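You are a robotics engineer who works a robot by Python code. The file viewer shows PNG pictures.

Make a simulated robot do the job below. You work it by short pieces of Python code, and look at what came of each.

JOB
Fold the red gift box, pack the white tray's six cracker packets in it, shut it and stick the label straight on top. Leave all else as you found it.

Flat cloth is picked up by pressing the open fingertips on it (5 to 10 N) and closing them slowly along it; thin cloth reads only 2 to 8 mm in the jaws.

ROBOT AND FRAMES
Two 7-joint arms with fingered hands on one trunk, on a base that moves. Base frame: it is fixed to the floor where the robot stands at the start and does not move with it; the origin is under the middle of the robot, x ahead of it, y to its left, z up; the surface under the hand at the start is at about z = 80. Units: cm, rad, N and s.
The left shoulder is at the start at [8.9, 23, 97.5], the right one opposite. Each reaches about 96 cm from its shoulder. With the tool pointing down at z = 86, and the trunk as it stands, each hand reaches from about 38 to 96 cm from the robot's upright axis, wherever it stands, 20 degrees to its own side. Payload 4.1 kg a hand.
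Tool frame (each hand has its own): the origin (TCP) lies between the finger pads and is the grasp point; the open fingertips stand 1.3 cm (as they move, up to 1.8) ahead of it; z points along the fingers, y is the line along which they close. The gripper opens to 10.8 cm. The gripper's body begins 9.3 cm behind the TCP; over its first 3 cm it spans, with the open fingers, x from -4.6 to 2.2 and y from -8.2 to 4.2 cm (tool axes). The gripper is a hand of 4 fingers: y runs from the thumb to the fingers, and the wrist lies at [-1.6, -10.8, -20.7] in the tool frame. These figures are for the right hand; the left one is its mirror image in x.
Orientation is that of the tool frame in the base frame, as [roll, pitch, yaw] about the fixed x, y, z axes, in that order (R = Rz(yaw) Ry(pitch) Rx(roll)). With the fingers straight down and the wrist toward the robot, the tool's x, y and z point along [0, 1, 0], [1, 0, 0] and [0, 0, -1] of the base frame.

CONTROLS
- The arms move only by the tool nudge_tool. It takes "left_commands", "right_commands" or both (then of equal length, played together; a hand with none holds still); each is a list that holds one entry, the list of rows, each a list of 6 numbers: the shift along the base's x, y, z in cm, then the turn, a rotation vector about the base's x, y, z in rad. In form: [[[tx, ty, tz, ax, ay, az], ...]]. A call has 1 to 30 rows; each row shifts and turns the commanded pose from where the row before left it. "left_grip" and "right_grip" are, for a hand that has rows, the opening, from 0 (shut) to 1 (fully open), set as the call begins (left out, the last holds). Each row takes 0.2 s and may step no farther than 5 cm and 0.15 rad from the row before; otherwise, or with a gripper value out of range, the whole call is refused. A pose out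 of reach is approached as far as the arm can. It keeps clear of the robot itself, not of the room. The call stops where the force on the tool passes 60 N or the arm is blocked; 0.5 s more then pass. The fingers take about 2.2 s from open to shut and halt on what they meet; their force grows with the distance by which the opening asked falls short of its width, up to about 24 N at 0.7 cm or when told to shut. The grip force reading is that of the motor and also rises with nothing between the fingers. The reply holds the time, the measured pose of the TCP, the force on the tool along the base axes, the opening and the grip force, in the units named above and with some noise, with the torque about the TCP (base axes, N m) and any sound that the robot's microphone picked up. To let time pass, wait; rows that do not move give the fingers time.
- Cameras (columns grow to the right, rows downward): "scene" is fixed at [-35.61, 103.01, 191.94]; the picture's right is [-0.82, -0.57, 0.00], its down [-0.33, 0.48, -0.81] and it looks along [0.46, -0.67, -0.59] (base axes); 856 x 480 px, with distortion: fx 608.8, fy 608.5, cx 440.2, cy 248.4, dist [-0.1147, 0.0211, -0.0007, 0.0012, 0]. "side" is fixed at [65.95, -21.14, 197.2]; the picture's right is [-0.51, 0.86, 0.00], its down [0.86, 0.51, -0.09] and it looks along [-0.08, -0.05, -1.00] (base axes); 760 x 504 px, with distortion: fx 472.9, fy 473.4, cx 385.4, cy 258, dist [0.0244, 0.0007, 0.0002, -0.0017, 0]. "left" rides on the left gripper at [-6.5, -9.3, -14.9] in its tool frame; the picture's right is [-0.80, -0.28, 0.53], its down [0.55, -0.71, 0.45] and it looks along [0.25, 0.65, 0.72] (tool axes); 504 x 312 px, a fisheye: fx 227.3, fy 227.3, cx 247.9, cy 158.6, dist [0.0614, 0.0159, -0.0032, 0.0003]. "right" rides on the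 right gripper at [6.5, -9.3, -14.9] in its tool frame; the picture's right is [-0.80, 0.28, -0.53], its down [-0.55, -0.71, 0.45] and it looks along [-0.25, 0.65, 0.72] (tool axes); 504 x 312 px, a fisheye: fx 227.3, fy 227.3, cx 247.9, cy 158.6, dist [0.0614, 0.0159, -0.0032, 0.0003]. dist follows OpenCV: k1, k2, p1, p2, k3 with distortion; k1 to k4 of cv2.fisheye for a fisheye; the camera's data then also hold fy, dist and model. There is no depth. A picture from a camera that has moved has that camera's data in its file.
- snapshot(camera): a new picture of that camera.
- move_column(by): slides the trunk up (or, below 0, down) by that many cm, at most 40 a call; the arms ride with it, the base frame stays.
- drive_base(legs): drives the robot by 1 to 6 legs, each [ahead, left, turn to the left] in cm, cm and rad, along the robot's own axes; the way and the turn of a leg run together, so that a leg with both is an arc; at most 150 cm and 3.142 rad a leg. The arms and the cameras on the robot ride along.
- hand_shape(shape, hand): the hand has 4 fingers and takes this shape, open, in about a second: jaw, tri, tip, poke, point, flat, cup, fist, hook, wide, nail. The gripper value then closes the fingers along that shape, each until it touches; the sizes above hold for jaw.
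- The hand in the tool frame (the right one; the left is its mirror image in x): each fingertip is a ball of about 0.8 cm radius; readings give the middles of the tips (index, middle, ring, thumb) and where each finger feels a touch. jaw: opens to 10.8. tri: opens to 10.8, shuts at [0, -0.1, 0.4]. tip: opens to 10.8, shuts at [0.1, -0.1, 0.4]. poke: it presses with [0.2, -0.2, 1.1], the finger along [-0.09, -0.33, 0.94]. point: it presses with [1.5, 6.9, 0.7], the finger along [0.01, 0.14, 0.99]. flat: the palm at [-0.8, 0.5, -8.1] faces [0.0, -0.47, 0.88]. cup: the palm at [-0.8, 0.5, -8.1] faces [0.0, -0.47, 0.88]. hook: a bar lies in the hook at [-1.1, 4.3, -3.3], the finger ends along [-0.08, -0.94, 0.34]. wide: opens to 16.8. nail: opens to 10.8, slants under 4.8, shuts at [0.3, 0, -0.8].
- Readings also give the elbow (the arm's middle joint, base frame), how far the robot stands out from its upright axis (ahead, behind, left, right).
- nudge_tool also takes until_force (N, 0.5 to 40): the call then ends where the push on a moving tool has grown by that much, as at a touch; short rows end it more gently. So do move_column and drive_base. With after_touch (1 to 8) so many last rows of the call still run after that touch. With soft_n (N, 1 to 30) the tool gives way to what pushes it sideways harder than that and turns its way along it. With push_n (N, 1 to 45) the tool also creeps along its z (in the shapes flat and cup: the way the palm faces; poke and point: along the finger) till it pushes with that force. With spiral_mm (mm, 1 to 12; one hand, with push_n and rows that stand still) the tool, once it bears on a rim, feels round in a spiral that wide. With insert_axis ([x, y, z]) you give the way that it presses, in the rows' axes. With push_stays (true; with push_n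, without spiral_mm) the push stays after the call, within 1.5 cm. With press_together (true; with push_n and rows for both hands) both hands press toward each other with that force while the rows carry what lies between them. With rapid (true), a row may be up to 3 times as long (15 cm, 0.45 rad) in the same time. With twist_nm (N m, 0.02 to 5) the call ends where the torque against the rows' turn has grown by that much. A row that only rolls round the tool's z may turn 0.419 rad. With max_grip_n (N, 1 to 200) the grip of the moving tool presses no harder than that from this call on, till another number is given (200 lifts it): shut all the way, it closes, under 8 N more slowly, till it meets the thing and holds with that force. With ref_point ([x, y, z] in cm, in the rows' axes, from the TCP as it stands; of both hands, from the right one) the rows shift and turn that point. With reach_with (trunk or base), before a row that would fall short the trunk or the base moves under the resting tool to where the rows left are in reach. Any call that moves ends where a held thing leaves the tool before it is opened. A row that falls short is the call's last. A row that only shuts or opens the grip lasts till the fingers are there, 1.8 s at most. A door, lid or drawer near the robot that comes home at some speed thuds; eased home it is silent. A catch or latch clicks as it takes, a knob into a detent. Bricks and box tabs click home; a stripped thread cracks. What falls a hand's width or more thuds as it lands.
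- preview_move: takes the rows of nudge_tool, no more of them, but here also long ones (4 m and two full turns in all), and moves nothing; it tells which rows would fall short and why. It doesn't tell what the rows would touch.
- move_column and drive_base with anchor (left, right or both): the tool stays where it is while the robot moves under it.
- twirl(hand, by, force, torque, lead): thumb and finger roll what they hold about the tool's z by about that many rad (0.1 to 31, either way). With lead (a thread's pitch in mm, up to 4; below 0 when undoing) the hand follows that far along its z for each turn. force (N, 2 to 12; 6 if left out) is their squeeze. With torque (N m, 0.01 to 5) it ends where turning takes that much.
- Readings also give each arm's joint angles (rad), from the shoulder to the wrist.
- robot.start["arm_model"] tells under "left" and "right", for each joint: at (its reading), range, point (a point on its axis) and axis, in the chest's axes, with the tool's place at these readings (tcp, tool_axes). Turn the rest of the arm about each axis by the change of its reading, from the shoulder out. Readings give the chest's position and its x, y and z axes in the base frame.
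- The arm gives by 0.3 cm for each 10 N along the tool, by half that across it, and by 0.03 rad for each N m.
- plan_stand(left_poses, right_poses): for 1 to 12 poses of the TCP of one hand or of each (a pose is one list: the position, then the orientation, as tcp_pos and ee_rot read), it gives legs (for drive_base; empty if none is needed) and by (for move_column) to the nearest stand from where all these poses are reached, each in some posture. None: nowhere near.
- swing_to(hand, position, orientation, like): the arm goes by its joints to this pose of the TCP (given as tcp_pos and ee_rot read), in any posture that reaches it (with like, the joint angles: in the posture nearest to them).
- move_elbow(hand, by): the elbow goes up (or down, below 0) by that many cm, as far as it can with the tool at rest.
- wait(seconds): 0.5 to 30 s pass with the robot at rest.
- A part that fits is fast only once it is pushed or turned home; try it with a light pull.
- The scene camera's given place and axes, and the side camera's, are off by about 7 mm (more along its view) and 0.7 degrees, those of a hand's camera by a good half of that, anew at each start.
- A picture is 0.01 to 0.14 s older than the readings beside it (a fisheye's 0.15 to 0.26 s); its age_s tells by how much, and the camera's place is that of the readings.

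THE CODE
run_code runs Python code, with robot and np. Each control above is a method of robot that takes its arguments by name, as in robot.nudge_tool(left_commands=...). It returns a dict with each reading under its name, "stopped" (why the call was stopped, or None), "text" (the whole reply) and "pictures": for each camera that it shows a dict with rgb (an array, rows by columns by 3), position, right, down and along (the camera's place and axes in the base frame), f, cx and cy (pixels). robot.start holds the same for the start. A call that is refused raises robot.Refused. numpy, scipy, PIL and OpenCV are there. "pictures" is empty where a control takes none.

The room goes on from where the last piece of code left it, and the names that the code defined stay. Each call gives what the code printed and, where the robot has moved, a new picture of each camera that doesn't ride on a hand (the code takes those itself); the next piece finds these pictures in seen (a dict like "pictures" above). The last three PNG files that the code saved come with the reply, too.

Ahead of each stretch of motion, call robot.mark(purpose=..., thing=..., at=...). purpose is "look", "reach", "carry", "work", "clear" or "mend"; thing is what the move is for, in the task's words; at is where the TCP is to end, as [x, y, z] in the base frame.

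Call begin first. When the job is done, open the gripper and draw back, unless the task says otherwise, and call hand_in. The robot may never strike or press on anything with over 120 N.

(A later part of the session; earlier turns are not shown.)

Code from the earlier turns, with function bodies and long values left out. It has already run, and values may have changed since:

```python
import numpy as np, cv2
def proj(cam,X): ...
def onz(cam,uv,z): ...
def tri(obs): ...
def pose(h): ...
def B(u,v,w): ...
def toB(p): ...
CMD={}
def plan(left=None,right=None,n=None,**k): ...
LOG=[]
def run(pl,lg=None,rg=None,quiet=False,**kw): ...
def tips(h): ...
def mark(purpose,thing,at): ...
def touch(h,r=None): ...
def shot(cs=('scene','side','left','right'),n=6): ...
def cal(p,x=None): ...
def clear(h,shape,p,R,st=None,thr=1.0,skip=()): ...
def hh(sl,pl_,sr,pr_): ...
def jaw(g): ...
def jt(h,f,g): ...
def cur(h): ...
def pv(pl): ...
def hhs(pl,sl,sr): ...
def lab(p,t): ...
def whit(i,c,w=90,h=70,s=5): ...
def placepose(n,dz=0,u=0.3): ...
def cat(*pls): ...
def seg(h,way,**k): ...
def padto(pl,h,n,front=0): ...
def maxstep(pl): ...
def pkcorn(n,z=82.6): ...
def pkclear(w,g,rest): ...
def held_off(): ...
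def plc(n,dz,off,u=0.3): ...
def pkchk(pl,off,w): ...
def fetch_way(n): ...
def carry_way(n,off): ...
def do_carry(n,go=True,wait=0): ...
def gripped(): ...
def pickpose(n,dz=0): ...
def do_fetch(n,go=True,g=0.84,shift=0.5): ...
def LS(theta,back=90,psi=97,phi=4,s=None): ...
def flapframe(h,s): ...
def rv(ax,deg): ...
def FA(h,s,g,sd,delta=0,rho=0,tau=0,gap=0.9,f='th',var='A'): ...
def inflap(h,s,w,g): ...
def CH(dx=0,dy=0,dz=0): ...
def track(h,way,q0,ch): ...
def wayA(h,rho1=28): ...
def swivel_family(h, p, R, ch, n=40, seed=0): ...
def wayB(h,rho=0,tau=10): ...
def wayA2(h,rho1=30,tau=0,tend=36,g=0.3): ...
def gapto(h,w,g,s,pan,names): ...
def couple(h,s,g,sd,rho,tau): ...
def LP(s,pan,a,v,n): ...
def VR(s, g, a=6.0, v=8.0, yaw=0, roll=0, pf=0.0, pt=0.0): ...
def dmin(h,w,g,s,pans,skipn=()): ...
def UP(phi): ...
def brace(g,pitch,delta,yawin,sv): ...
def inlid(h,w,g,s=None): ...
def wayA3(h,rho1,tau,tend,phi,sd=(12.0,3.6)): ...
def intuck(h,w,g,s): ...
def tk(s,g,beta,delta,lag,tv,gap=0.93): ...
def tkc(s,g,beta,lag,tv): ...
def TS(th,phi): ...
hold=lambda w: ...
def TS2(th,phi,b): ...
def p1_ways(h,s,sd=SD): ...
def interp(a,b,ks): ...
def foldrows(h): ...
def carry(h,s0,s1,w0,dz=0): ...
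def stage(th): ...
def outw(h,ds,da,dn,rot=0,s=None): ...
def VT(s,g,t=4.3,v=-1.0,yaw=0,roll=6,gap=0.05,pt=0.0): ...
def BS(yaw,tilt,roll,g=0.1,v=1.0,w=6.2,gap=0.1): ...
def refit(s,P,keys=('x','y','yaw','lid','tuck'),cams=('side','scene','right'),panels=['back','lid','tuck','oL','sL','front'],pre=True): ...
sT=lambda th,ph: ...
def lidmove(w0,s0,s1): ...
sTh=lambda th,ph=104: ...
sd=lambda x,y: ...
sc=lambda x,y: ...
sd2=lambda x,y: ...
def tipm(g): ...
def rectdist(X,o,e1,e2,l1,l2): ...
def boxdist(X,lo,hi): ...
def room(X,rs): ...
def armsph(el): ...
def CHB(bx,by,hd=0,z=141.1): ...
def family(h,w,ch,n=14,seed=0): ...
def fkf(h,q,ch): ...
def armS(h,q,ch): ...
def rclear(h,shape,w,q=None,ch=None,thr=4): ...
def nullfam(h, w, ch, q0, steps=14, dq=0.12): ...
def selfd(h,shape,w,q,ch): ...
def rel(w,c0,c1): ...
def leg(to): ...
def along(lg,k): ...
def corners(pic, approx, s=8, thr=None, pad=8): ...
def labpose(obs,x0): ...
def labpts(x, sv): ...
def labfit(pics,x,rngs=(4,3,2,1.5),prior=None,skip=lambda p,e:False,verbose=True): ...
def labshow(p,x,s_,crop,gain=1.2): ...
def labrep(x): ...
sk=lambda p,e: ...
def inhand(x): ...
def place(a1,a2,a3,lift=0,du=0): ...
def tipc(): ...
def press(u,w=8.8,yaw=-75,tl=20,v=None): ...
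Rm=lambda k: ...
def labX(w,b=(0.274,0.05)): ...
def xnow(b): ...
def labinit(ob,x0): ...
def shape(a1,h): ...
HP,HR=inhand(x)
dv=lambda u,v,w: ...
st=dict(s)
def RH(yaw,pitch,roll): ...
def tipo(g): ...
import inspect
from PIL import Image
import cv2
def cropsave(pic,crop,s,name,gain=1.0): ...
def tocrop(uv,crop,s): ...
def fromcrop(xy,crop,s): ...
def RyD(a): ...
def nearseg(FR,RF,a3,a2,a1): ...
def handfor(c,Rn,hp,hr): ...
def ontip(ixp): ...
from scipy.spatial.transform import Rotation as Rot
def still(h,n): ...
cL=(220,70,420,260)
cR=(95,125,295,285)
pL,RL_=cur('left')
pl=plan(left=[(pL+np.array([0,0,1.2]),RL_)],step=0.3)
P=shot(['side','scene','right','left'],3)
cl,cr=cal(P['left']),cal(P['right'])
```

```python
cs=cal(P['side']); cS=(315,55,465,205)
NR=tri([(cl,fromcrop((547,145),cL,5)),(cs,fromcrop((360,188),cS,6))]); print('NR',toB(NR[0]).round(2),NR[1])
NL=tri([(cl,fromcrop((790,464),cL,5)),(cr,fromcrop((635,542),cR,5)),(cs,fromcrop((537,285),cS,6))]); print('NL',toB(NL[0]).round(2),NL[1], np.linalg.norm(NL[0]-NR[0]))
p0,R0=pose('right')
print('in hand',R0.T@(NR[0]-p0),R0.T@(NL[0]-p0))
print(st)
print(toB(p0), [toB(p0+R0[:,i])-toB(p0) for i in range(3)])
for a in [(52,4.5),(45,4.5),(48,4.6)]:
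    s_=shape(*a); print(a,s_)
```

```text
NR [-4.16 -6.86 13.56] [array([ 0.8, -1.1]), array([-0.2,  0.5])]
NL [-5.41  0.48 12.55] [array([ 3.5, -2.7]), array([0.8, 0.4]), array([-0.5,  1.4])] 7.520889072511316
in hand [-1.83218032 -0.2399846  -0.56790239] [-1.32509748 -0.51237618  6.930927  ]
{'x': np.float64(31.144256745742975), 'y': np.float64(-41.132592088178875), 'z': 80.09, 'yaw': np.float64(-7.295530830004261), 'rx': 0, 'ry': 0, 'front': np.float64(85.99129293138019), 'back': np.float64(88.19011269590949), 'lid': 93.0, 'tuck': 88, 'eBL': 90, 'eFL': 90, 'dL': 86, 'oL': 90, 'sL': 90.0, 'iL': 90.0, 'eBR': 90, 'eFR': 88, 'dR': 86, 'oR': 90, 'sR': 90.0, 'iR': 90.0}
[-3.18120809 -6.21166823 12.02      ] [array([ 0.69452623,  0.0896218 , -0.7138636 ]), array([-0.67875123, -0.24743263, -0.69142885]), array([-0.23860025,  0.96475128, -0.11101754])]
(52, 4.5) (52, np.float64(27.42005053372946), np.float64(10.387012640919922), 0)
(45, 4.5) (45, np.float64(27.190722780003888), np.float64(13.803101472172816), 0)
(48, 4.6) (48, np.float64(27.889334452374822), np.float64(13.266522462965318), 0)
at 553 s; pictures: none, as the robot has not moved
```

```python
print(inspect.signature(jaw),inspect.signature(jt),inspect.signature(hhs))
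print({k:np.round(v,2).tolist() for k,v in jaw(0.32).items()})
HP3=R0.T@(NR[0]-p0)
yl=R0.T@(NL[0]-NR[0]); yl/=np.linalg.norm(yl); yl=(yl+HR[:,1])/2; yl/=np.linalg.norm(yl)
xl_=HR[:,0]-yl*(HR[:,0]@yl); xl_/=np.linalg.norm(xl_); HR3=np.c_[xl_,yl,np.cross(xl_,yl)]
RB=np.c_[dv(1,0,0),dv(0,1,0),dv(0,0,1)]
def rtarget(u,v,w,a1,yaw=0,roll=0):
    Rn=RB@Rot.from_euler('z',yaw,degrees=True).as_matrix()@Rot.from_euler('x',-roll,degrees=True).as_matrix()@RyD(a1)
    return handfor(B(u,v,w),Rn,HP3,HR3)
pr1,Rr1=rtarget(-3.7,-5.81,13.7,48)
print(toB(pr1),clear('right',tipc(),pr1,Rr1,st,1.5), clear('right',tipo(0.2),pr1,Rr1,st,1.5))
def two(u,v,w,yaw=-75,tl=3,rl=0):
    # left hand: TCP over (u,v), tool tilted by tl about its x
    a=np.radians(yaw+90); x=RB@np.array([np.cos(a),np.sin(a),0]); z=np.array([0,0,-1.]); y=np.cross(z,x)
    R=np.c_[x,y,z]@Rot.from_euler('x',np.radians(tl)).as_matrix()@Rot.from_euler('y',np.radians(rl)).as_matrix()
    return B(u,v,w),R
print(np.round(two(0,0,0,tl=20)[1],3),np.round(two(0,0,0,tl=-20)[1],3),np.round(cur('left')[1],3))
```

```text
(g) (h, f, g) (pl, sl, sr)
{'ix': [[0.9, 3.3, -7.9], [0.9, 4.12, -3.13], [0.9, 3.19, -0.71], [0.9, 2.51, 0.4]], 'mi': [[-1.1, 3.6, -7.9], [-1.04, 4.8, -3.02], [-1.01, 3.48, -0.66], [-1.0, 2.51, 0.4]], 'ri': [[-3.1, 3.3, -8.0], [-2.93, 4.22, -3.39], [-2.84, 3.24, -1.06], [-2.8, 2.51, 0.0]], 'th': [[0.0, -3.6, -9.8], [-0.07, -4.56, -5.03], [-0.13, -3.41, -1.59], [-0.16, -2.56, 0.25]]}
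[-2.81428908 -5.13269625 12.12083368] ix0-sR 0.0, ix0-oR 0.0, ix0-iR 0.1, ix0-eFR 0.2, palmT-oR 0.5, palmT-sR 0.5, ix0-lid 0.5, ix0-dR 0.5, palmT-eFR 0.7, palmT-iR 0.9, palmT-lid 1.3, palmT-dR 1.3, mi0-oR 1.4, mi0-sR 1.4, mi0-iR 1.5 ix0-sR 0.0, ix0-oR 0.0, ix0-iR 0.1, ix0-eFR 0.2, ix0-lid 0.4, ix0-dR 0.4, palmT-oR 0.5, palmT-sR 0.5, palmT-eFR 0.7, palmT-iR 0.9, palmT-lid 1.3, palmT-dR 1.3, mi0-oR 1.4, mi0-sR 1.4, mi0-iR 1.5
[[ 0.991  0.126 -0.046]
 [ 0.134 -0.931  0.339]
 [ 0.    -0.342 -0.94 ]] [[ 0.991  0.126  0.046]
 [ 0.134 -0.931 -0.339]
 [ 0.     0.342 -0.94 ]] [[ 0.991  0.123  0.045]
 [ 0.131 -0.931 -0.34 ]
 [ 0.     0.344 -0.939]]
at 553 s; pictures: none, as the robot has not moved
```

```python
pr1,Rr1=rtarget(-3.55,-5.81,13.8,46,roll=4)
print(toB(pr1),clear('right',tipc(),pr1,Rr1,st,1.0),'|', clear('right',tipo(0.2),pr1,Rr1,st,1.0))
GL=0.30
J=jaw(GL); thL=np.array(J['th'][-1])*[-1,1,1]; ixL=np.array(J['ix'][-1])*[-1,1,1]+[0,0,0.15]; miL=np.array(J['mi'][-1])*[-1,1,1]
pl1,Rl1=two(4.3,-2.0,10.3,yaw=-78,tl=-3.3)
for nm,t in (('th',thL),('ix',ixL),('mi',miL)): print(nm,toB(pl1+Rl1@t).round(2))
print(hh(jaw(GL),(pl1,Rl1),tipc(),(pr1,Rr1)) if False else '')
try: print('hh',hh(jaw(GL),(pl1,Rl1),tipc(),(pr1,Rr1)), hh(jaw(GL),(pl1-[0,0,1.3],Rl1),tipo(0.25),(pr1,Rr1)), hh(jaw(0.1),cur('left'),tipc(),cur('right')))
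except Exception as e: print('hh err',e)
pl=plan(left=[(pl1,Rl1)],right=[(pr1,Rr1)],step=0.5,rstep=0.05)
print(pv(pl),maxstep(pl))
```

```text
[-2.60971652 -5.24227987 12.20922934] ix0-oR 0.6, ix0-sR 0.6, ix0-iR 0.8, ix0-eFR 0.8 | ix0-oR 0.6, ix0-sR 0.6, ix0-iR 0.6, ix0-eFR 0.8, ix0-lid 0.9, ix0-dR 0.9
th [3.93 0.42 9.91]
ix [ 3.93 -4.57  9.89]
mi [ 5.78 -4.16 10.04]

hh ('ix1', 'th1', 3.2) ('ix0', 'th1', 2.4) ('ix1', 'th1', 4.5)
8 rows: every row is in reach
left fingertips at the last pose, as now bent (base frame): [[34.6, -45.0, 89.9], [36.4, -45.0, 90.0], [38.2, -44.8, 90.3], [35.2, -42.2, 89.8]]
right fingertips at the last pose, as now bent (base frame): [[27.9, -45.7, 91.8], [27.2, -52.4, 93.3], [26.1, -53.0, 94.8], [28.6, -45.8, 92.5]]
True {'left': (0.1, 0.048, 8), 'right': (0.18, 0.035, 8)}
at 553 s; pictures: scene, side
```

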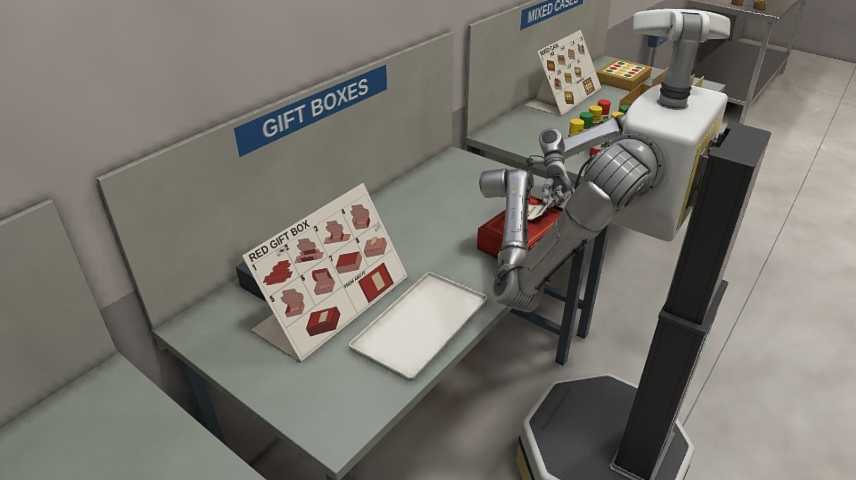

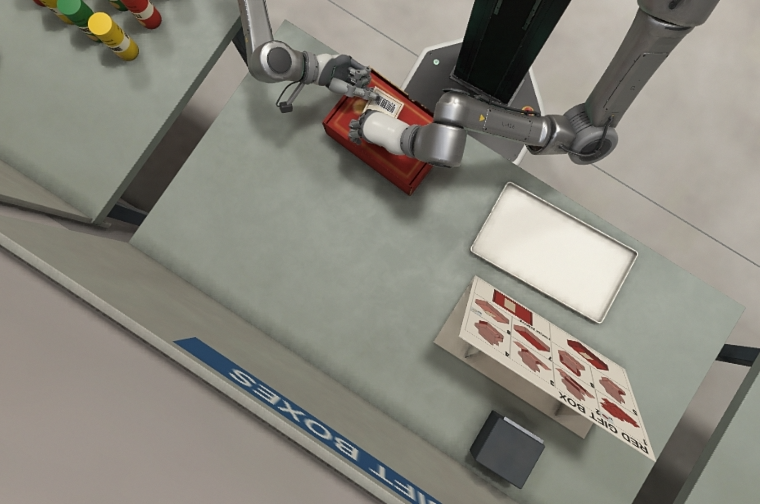

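```python
pl1,Rl1=two(4.7,-2.0,11.0,yaw=-78,tl=-3.3)
pl=plan(left=[(pl1,Rl1)],right=[(pr1,Rr1)],step=0.5,rstep=0.05)
mark('mend','label',list(pr1))
r=run(pl,lg=GL)
print([toB(t).round(2) for t in tips('left')], touch('right'), touch('left'))
P=shot(['side','scene','right','left'],3)
cropsave(P['left'],(190,40,440,290),4,'a.png')
cropsave(P['right'],(75,105,315,305),4,'b.png')
cropsave(P['side'],(315,55,465,205),6,'c.png')
```

```text
t 555.4 stopped: None
  left [35.74, -43.75, 90.93] [3.082, -0.001, 0.083] F [0.2, 0.3, -0.1] op 2.89 0.1 q [0.611, 0.211, -0.916, 1.92, 0.801, -1.309, -0.175]
  right [27.93, -46.06, 92.21] [-1.635, 0.882, -0.109] F [0.8, -0.2, -0.1] op 0.0 23.8 q [0.356, 1.051, -0.937, 1.662, -0.909, 1.239, -0.906]
  | right_touch: [[0.26, -0.08, 0.35], -, -, [0.09, -0.24, 0.3]] | left joints allow a turn about the tool's z of: [3.316, -1.047] | right joints allow a turn about the tool's z of: [6.283, -2.094]
[array([ 4.56, -4.52, 10.55]), array([ 6.32, -4.21, 10.66]), array([ 8.14, -3.77, 11.  ]), array([ 4.58,  0.47, 10.35])] [[-2.36, -4.94, 12.05], None, None, [-2.34, -4.98, 12.28]] None
at 555 s; pictures: scene, side, a.png, b.png, c.png
```

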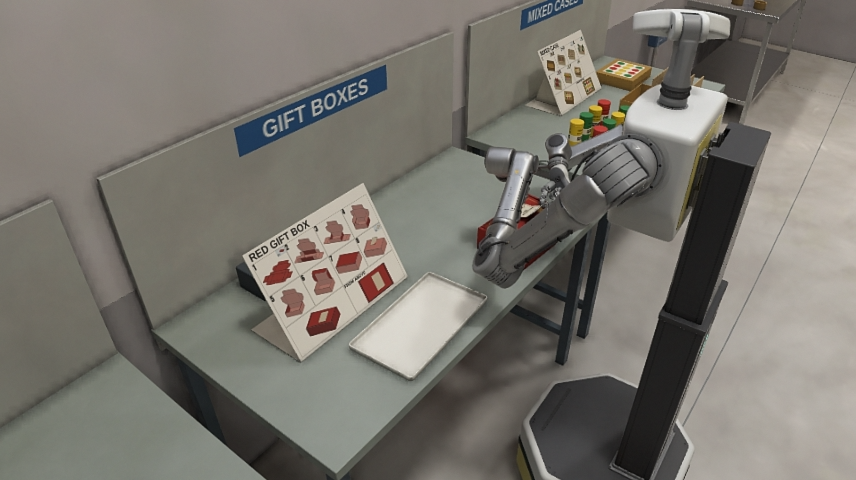

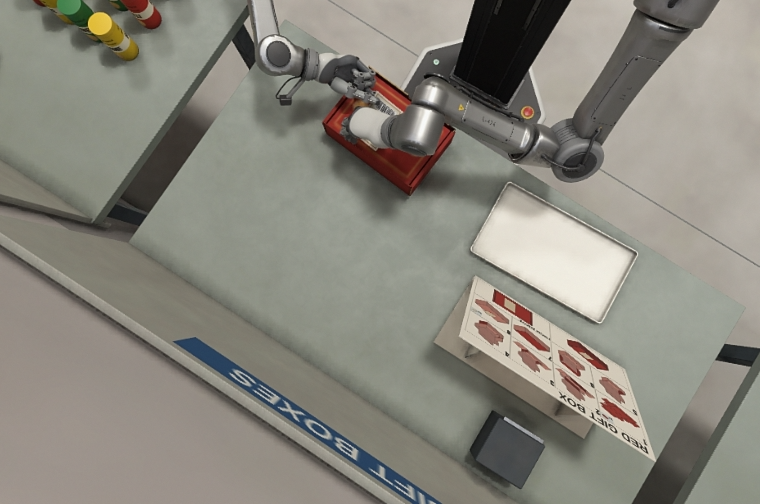

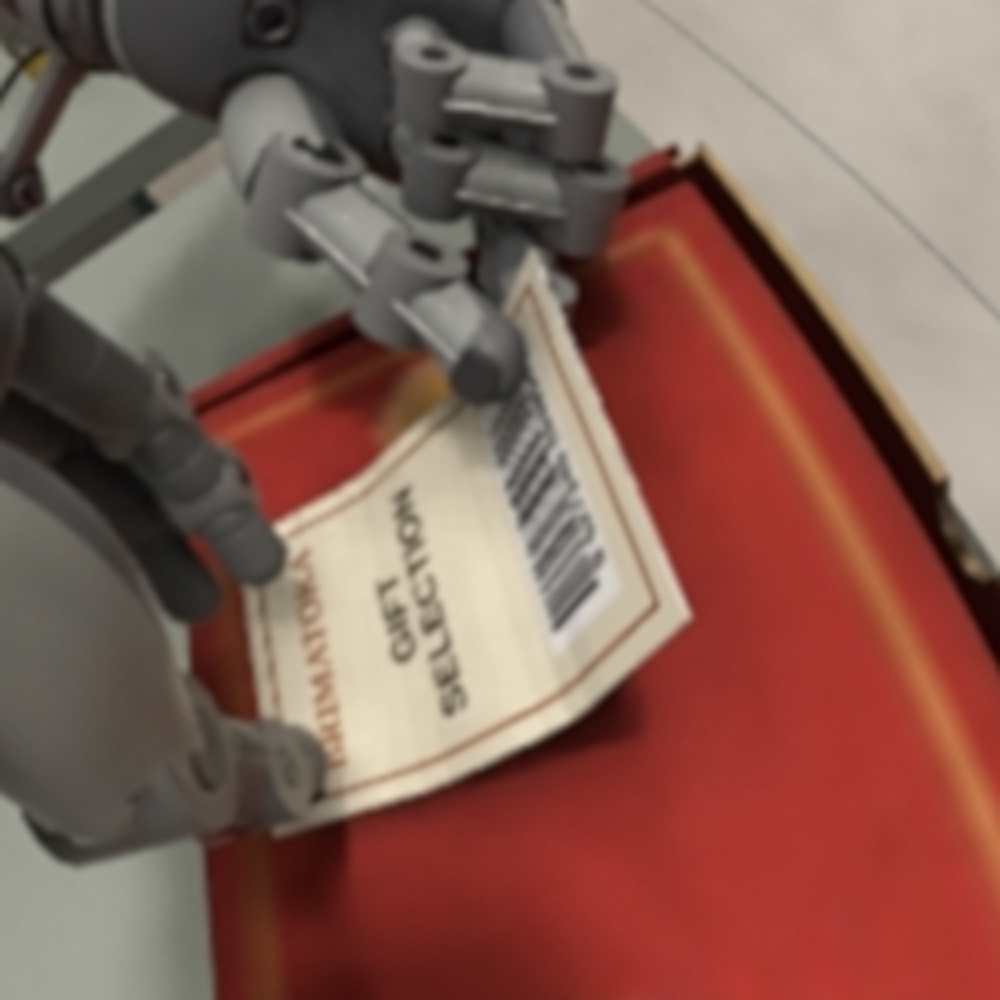

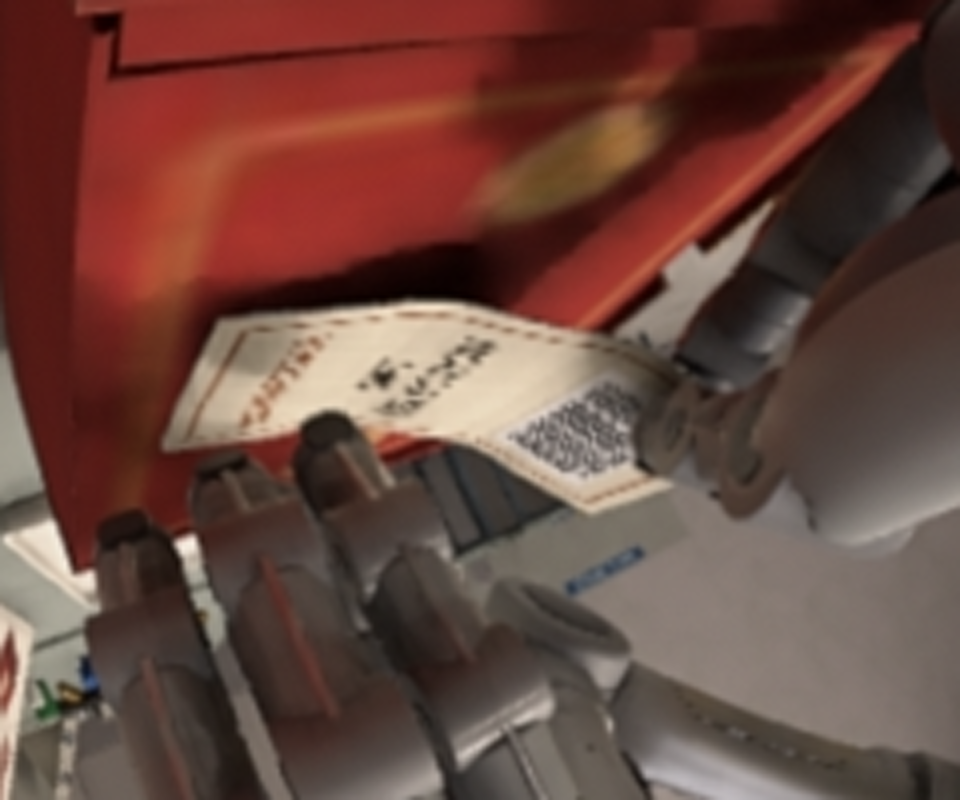

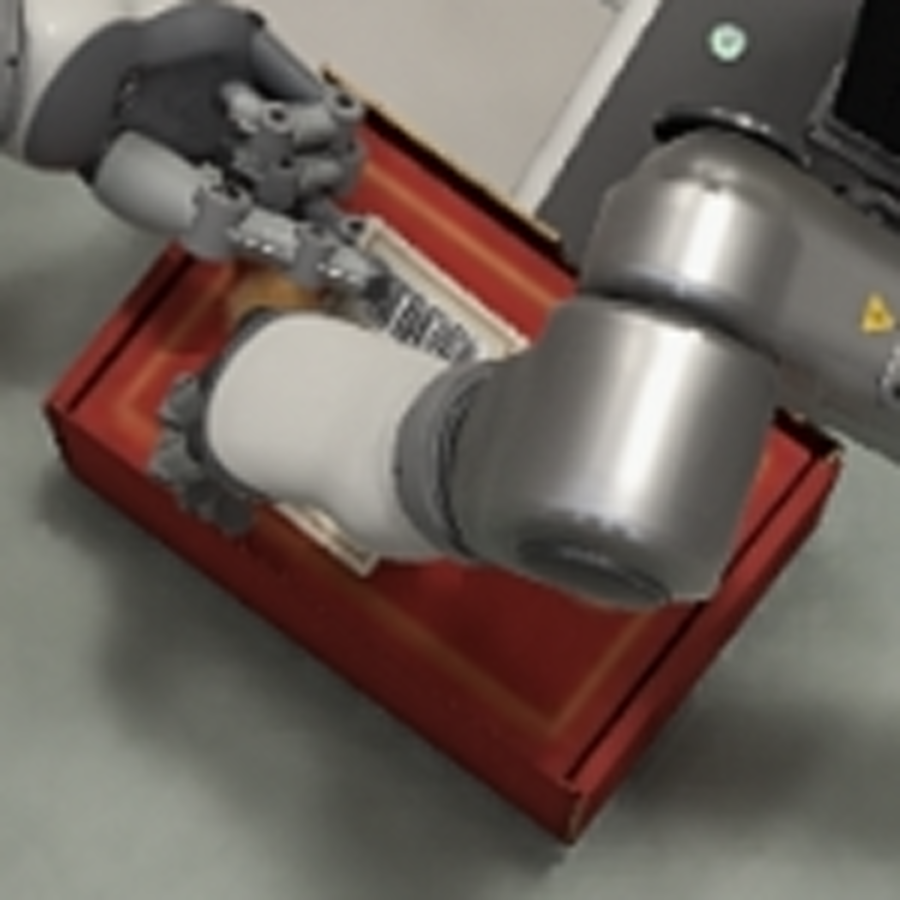

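```python
def boxortho(pic,w=8.0,s=32,ur=(-11,11),vr=(-16,16),gain=1.2,grid=True,tgt=True):
    c=cal(pic)
    us=ur[1]-(np.arange(int((ur[1]-ur[0])*s))+0.5)/s; vs=vr[1]-(np.arange(int((vr[1]-vr[0])*s))+0.5)/s
    U,V=np.meshgrid(us,vs,indexing='ij')
    Wv=w+np.minimum(0,(U-8)*0.012) 
    X=B(0,0,0)+U.reshape(-1,1)*dv(1,0,0)+V.reshape(-1,1)*dv(0,1,0)+Wv.reshape(-1,1)*np.array([0,0,1.])
    uv=np.asarray(proj(c,X)).reshape(U.shape+(2,)).astype(np.float32)
    im=cv2.remap(np.clip(pic['rgb'].astype(np.float32)*gain,0,255).astype(np.uint8),uv[...,0],uv[...,1],cv2.INTER_CUBIC)
    px=lambda u,v:(int(round((vr[1]-v)*s)),int(round((ur[1]-u)*s)))
    if tgt: cv2.rectangle(im,px(5.75,1.81),px(-5.75,-5.81),(0,255,255),1)
    if grid:
        for u in range(ur[0]+1,ur[1],2):
            for v in range(vr[0],vr[1],2): cv2.circle(im,px(u,v),1,(0,255,0),-1)
    return im
for nm,f in (('side','a.png'),('left','b.png'),('right','c.png')):
    Image.fromarray(boxortho(P[nm],8.1)).save(f)
cl,cr,cs=cal(P['left']),cal(P['right']),cal(P['side'])
cL=(190,40,440,290); cR=(75,105,315,305)
for nm,obs in [('FL',[(cl,fromcrop((275,838),cL,4)),(cr,fromcrop((162,448),cR,4)),(cs,fromcrop((367,574),cS,6))]),('NL',[(cl,fromcrop((693,618),cL,4)),(cr,fromcrop((590,514),cR,4))]),('NR',[(cl,fromcrop((533,247),cL,4)),(cs,fromcrop((372,214),cS,6))])]:
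    X=tri(obs); print(nm,toB(X[0]).round(2),X[1])
print('FR',[toB(onz(cr,fromcrop((218,319),cR,4),z)).round(2) for z in (88.1,88.4,88.7)])
```

```text
FL [6.25 1.28 8.31] [array([ 1. , -0.6]), array([2.2, 0.5]), array([-0.5,  1. ])]
NL [-3.29  1.71 13.25] [array([ 0.4, -0.6]), array([-0.3,  0.1])]
NR [-3.47 -5.76 13.87] [array([ 1.2, -2. ]), array([-0.2,  0.8])]
FR [array([[ 6.01, -5.14,  8.1 ]]), array([[ 6.23, -5.9 ,  8.4 ]]), array([[ 6.45, -6.66,  8.7 ]])]
at 555 s; pictures: a.png, b.png, c.png
```

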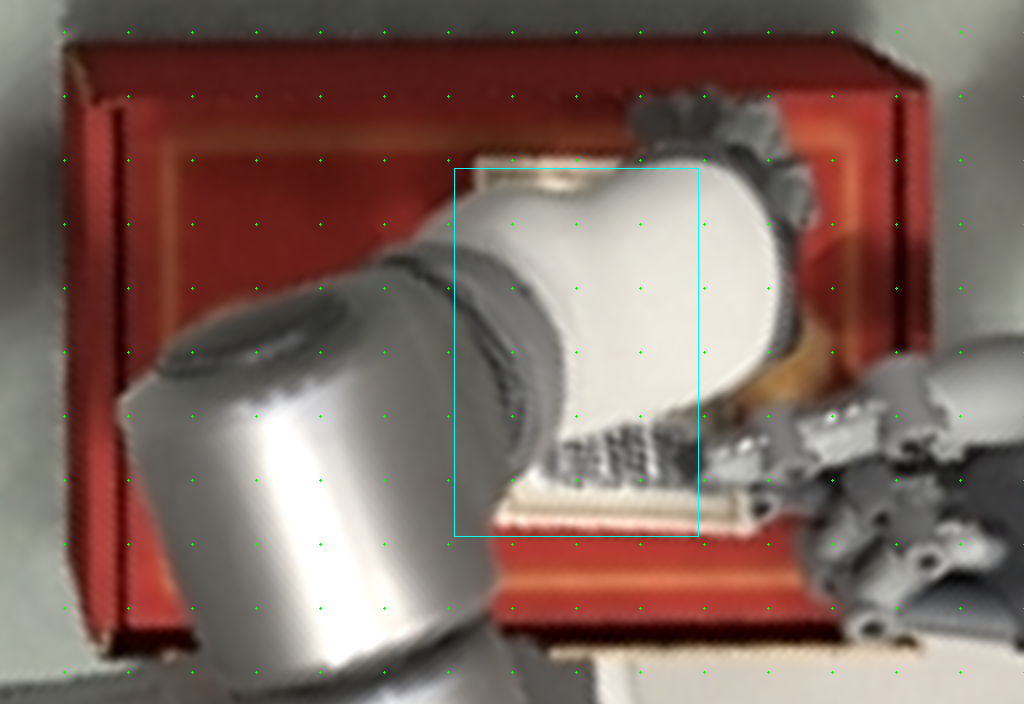

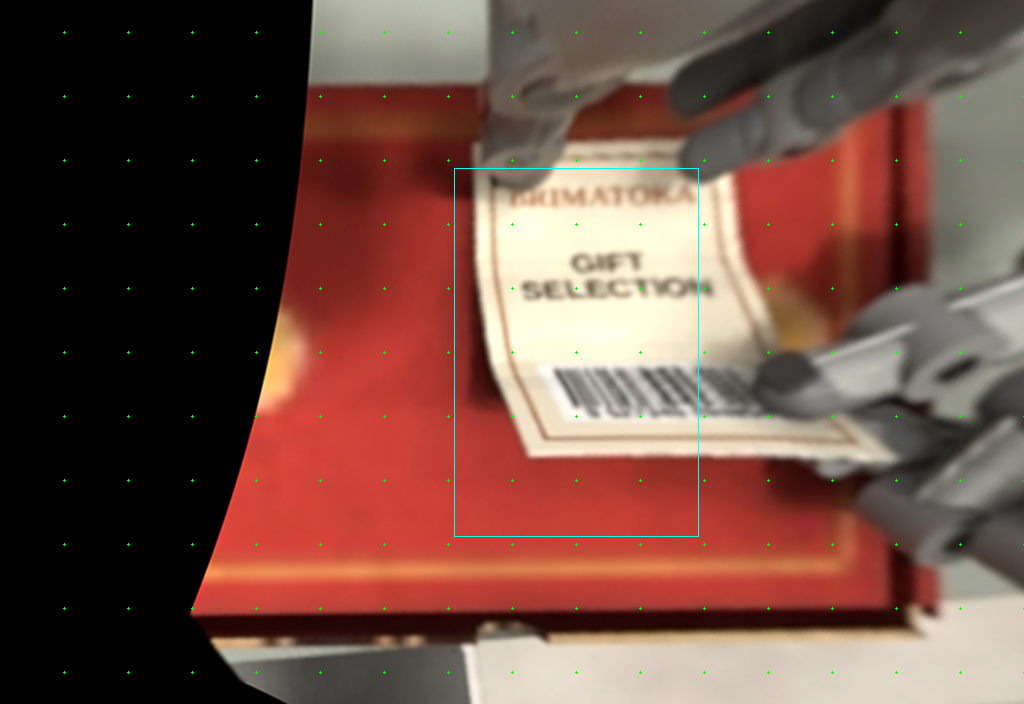

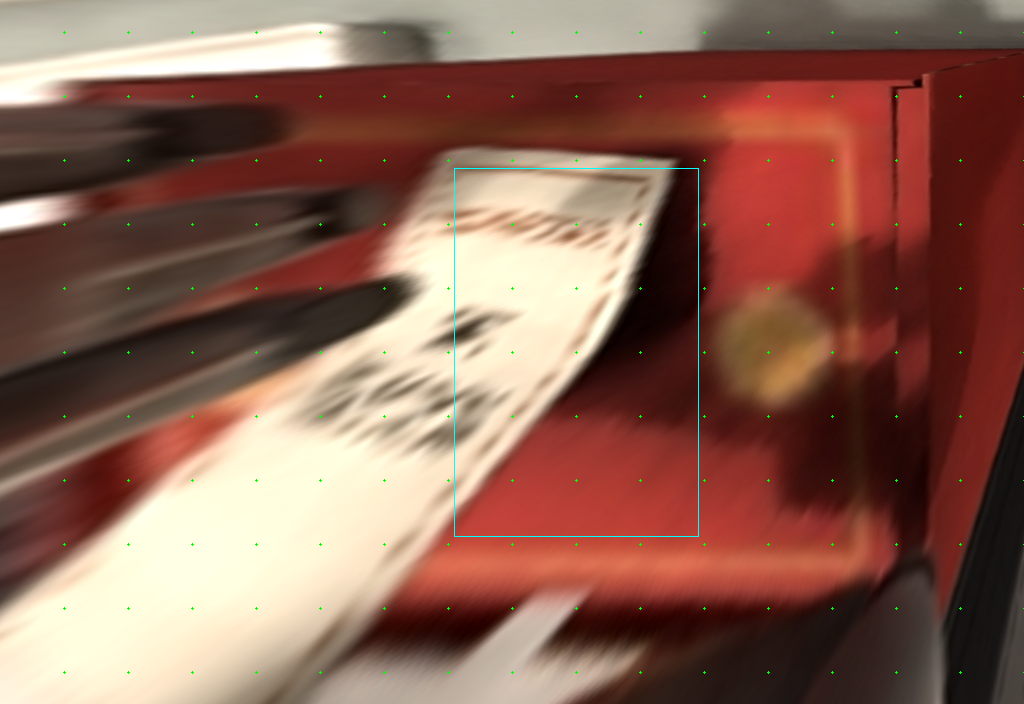

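```python
pr2,Rr2=rtarget(-3.55,-5.25,13.8,46,yaw=0.5,roll=4)
pla,Rla=two(4.5,-1.9,10.2,yaw=-78,tl=-1.0)
plb,Rlb=two(4.5,-1.9,8.8,yaw=-78,tl=-1.0)
pA=plan(left=[(pla,Rla)],right=[(pr2,Rr2)],step=0.25,rstep=0.02)
n=len(pA['left'][0]); print(n)
Lw=[(pA['left'][0][i],pA['left'][1][i].as_matrix()) for i in range(n)]+[(pla+(plb-pla)*k/7,Rla) for k in range(1,8)]
Rw=[(pA['right'][0][i],pA['right'][1][i].as_matrix()) for i in range(n)]+[(pr2,Rr2)]*7
def mk(**kw): return {h:(np.array([p for p,R in w]),Rot.from_matrix(np.array([R for p,R in w]))) for h,w in kw.items()}
pl=mk(left=Lw,right=Rw)
mark('work','label',list(plb))
r=run(pl,until_force=6)
CMD.pop('left',None) if r['stopped'] else None
print([toB(t).round(2) for t in tips('left')], touch('right'), touch('left'), r['left_wrist_torque'])
P=shot(['side','scene','right','left'],3)
cropsave(P['left'],(190,40,440,290),4,'a.png')
cropsave(P['right'],(75,105,315,305),4,'b.png')
Image.fromarray(boxortho(P['side'],8.1)).save('c.png')
```

```text
7
t 558.4 stopped: stopped in row 13 (left hand): the force on the tool changed by as much as was asked; the commanded pose now lies on the row's line, as far along as the tool got
  left [35.41, -43.52, 89.48] [3.121, 0.005, 0.083] F [0.0, -0.3, 0.8] op 3.18 0.1 q [0.63, 0.22, -0.958, 1.892, 0.801, -1.297, -0.154]
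  right [28.16, -45.46, 92.14] [-1.63, 0.882, -0.097] F [0.4, -0.7, 0.2] op 0.0 23.9 q [0.367, 1.038, -0.942, 1.662, -0.915, 1.241, -0.897]
  | left_touch: [-, -, -, [-0.2, -2.86, 1.27]] | right_touch: [[0.14, -0.06, 0.42], -, -, [0.11, -0.19, 0.21]] | left joints allow a turn about the tool's z of: [3.316, -1.222] | right joints allow a turn about the tool's z of: [4.014, -2.094] | stopped in row 13 (left hand): the force on the tool changed by as much as was asked; the commanded pose now lies on the row's line, as far along as the tool got
[array([ 4.2 , -4.32,  9.01]), array([ 5.96, -4.01,  9.11]), array([ 7.78, -3.59,  9.44]), array([4.14, 0.66, 9.15])] [[-2.31, -4.25, 12.05], None, None, [-2.21, -4.44, 12.17]] [None, None, None, [3.74, 0.9, 8.15]] [0.04, -0.02, -0.02]
at 558 s; pictures: scene, side, a.png, b.png, c.png
```

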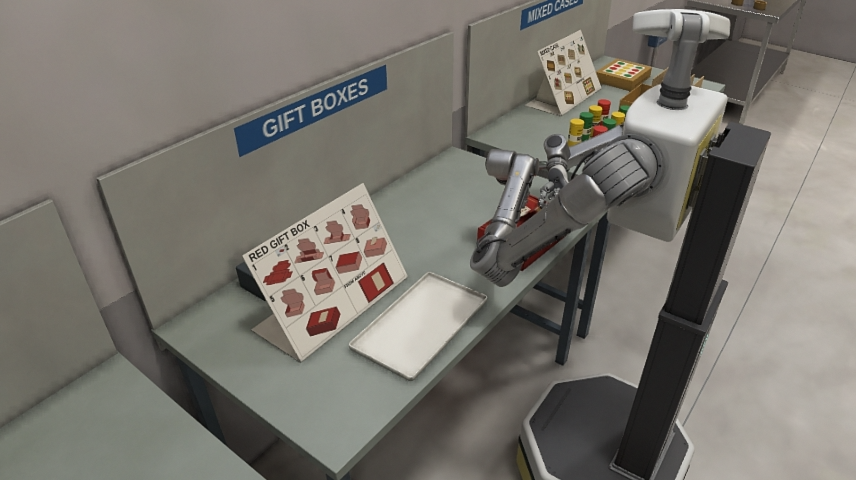

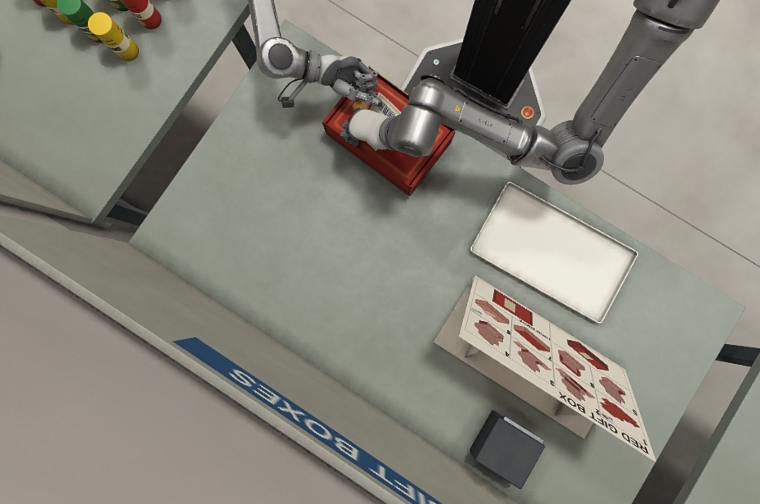

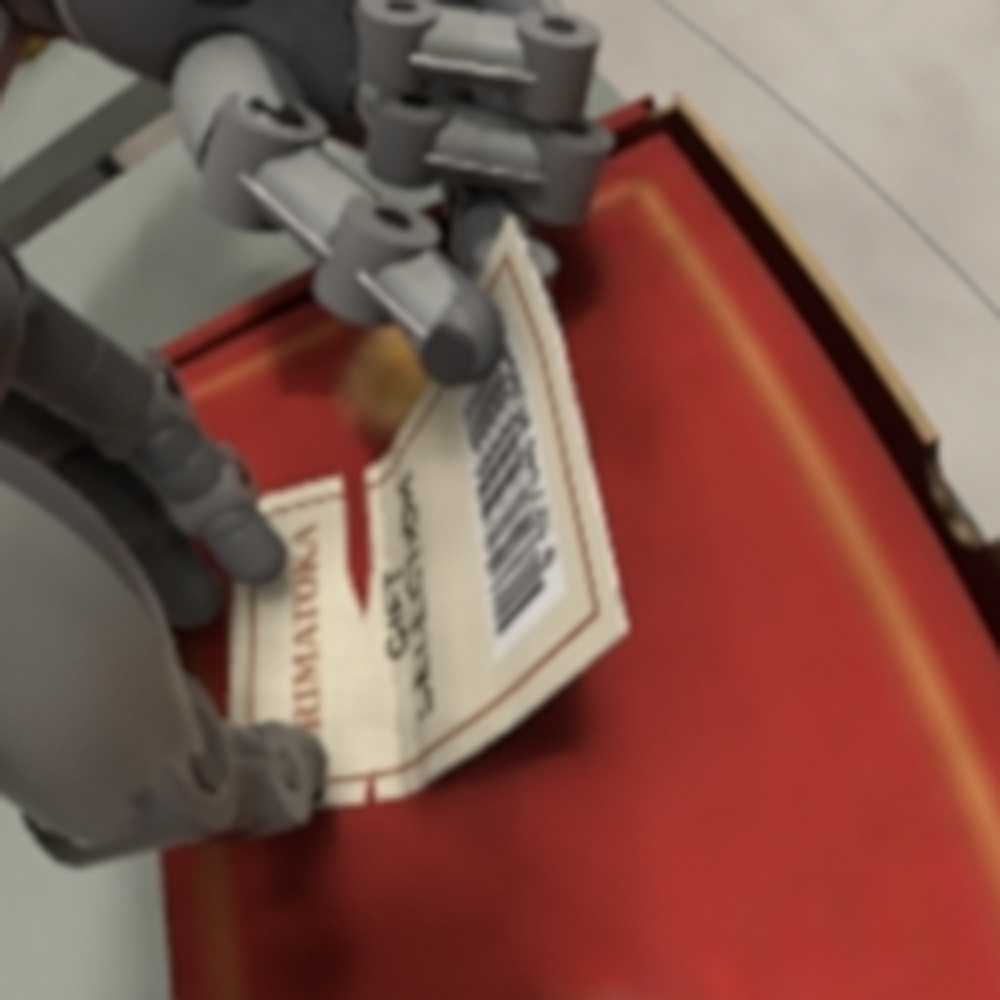

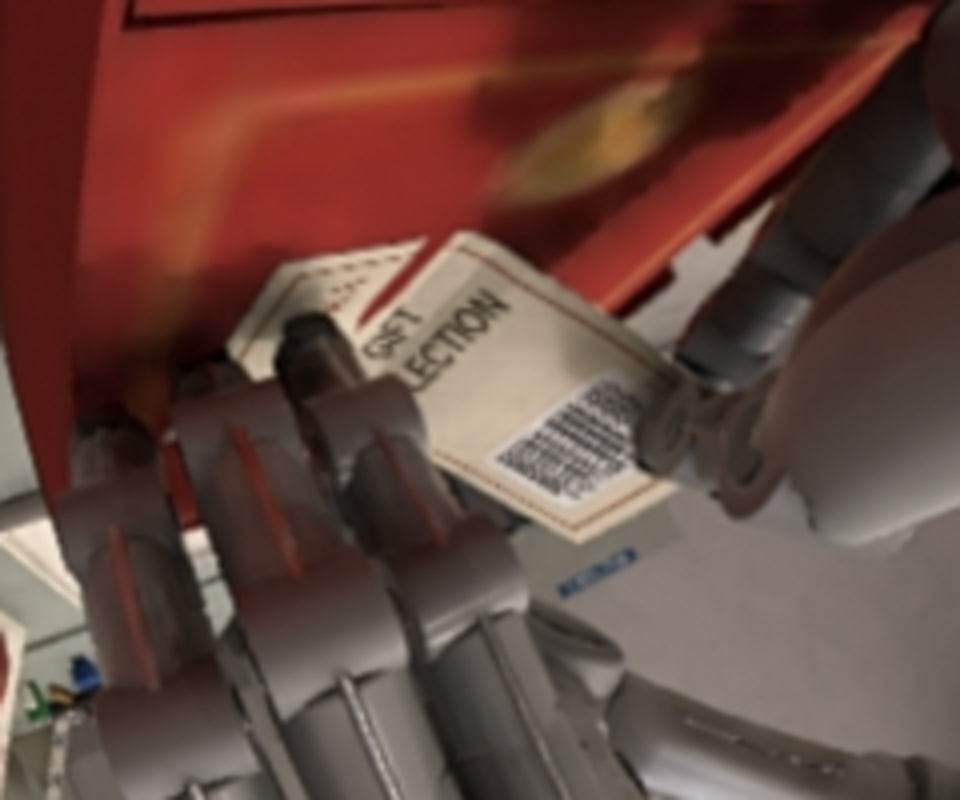

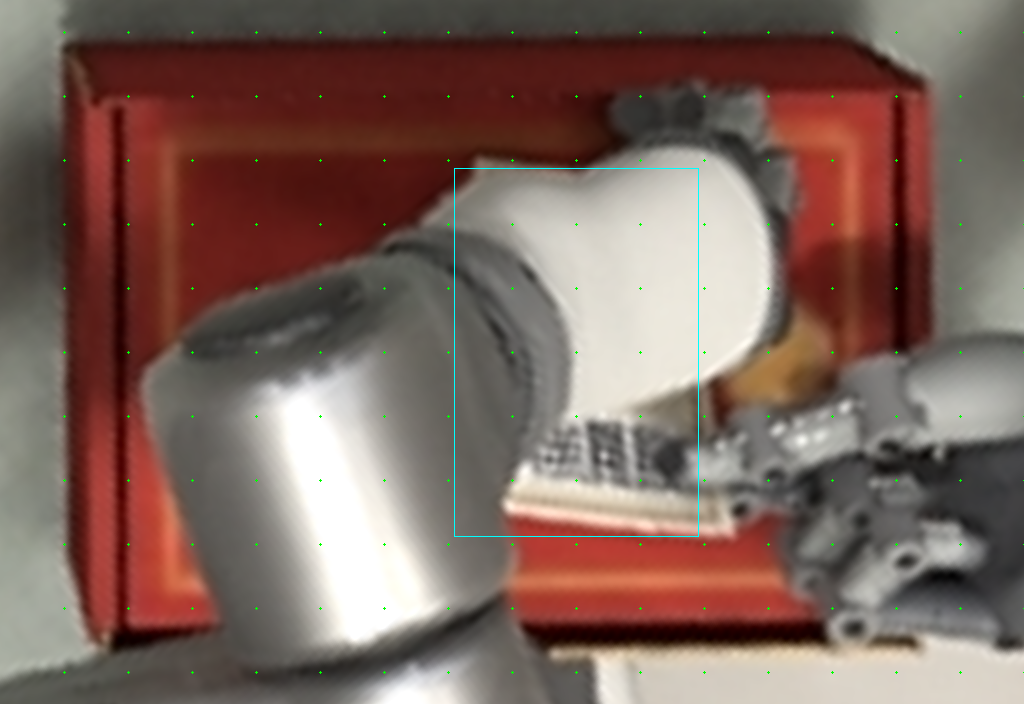

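```python
for nm,f in (('left','a.png'),('right','b.png')):
    Image.fromarray(boxortho(P[nm],8.1,s=44,ur=(-9,10),vr=(-12,10))).save(f)
cl,cr,cs=cal(P['left']),cal(P['right']),cal(P['side'])
for nm,obs in [('J1R-a',[(cl,fromcrop((340,477),cL,4)),(cr,fromcrop((428,238),cR,4))]),('J1R-b',[(cl,fromcrop((365,470),cL,4)),(cr,fromcrop((460,232),cR,4))]),('tipred',[(cl,fromcrop((363,615),cL,4)),(cr,fromcrop((357,328),cR,4))]),('NL',[(cl,fromcrop((629,632),cL,4)),(cr,fromcrop((578,543),cR,4))]),('NR',[(cl,fromcrop((510,215),cL,4))])]:
    if len(obs)>1:
        X=tri(obs); print(nm,toB(X[0]).round(2),X[1])
print('FR',[toB(onz(cr,fromcrop((283,264),cR,4),z)).round(2) for z in (88.0,88.1,88.2)])
```

```text
J1R-a [ 2.56 -6.02  8.08] [array([-0.3,  0.3]), array([ 0.5, -0.2])]
J1R-b [ 1.91 -5.94  8.06] [array([-0.,  0.]), array([ 0., -0.])]
tipred [ 2.74 -2.41  8.1 ] [array([-0.7,  0.6]), array([ 0.9, -0.4])]
NL [-2.63  2.23 13.85] [array([-0.6,  0.8]), array([ 0.4, -0.1])]
FR [array([[ 5.23, -5.96,  8.  ]]), array([[ 5.32, -6.19,  8.1 ]]), array([[ 5.41, -6.41,  8.2 ]])]
at 558 s; pictures: a.png, b.png
```

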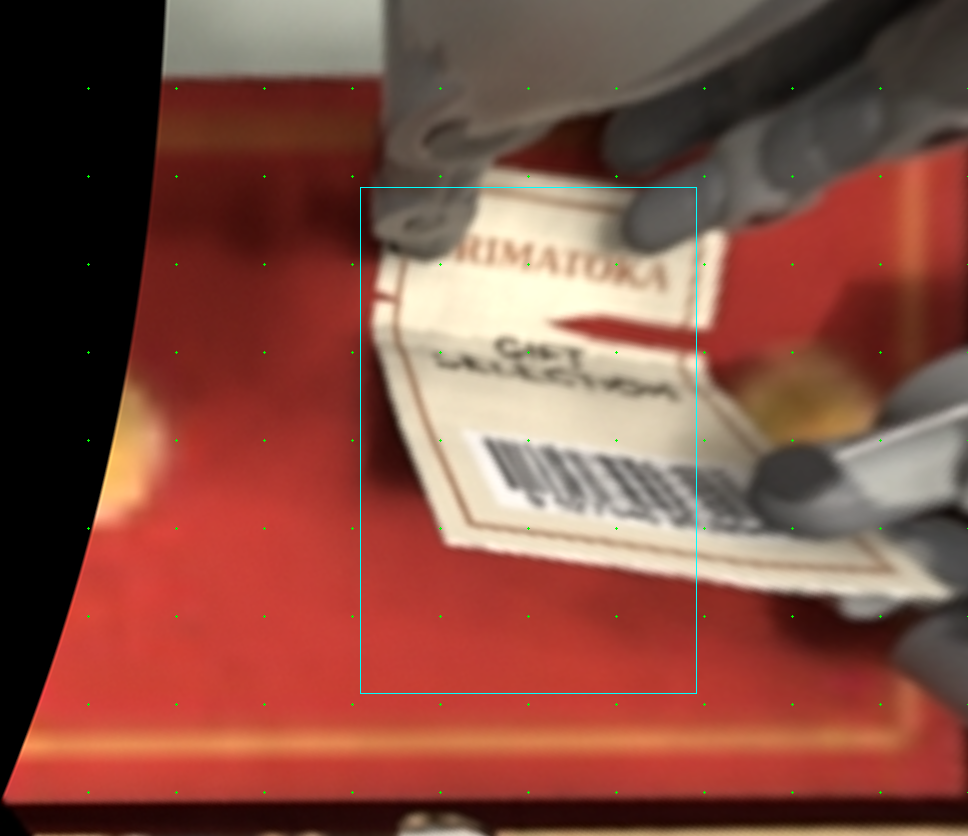

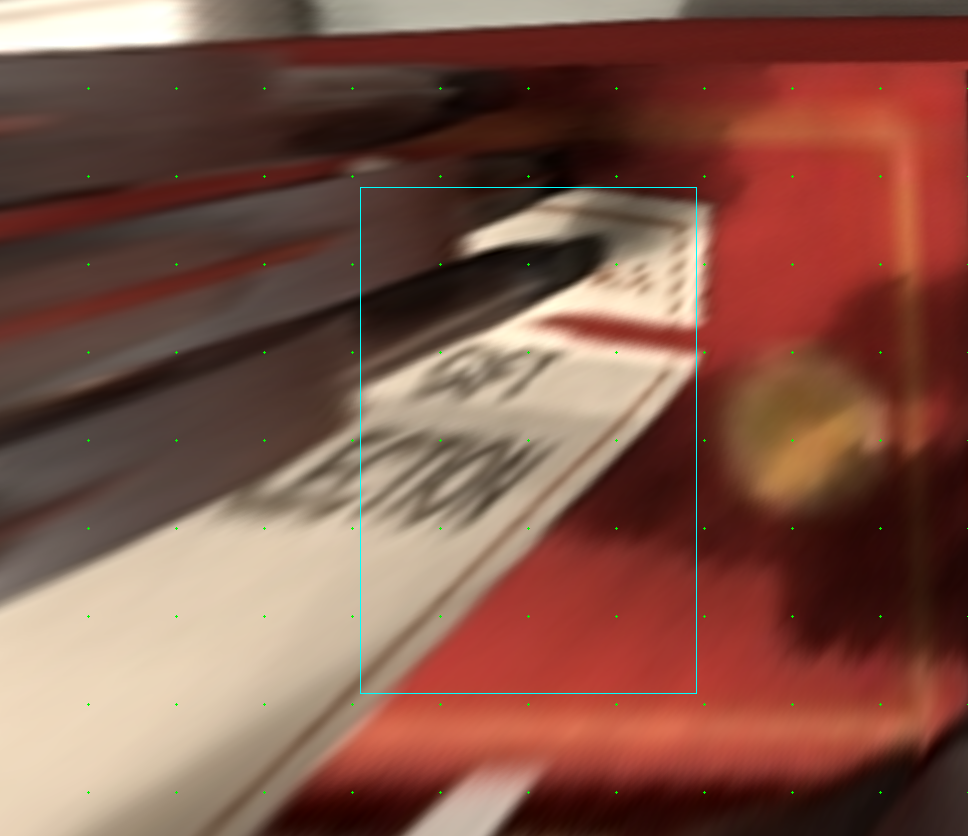

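```python
pL,RL_=pose('left')
mark('mend','label',list(pL+[0,0,0.4]))
pl=mk(left=[(pL+np.array([0,0,0.2*k]),Rla) for k in (1,2)])
r=run(pl)
print([toB(t).round(2) for t in tips('left')], touch('right'), touch('left'))
P=shot(['side','scene','right','left'],3)
cropsave(P['left'],(190,40,440,290),4,'a.png')
cropsave(P['right'],(75,105,315,305),4,'b.png')
Image.fromarray(boxortho(P['left'],8.1,s=44,ur=(-9,10),vr=(-12,10))).save('c.png')
```

```text
t 559.1 stopped: None
  left [35.41, -43.45, 89.69] [3.118, 0.004, 0.083] F [0.0, -0.3, -0.6] op 3.13 0.1 q [0.63, 0.22, -0.956, 1.897, 0.803, -1.299, -0.152]
  | right_touch: [[0.15, -0.08, 0.43], -, -, [0.09, -0.27, 0.37]] | left joints allow a turn about the tool's z of: [3.316, -1.222]
[array([ 4.19, -4.25,  9.23]), array([ 5.95, -3.95,  9.32]), array([ 7.77, -3.52,  9.66]), array([4.18, 0.65, 9.37])] [[-2.29, -4.23, 12.06], None, None, [-2.17, -4.28, 12.23]] None
at 559 s; pictures: scene, side, a.png, b.png, c.png
```

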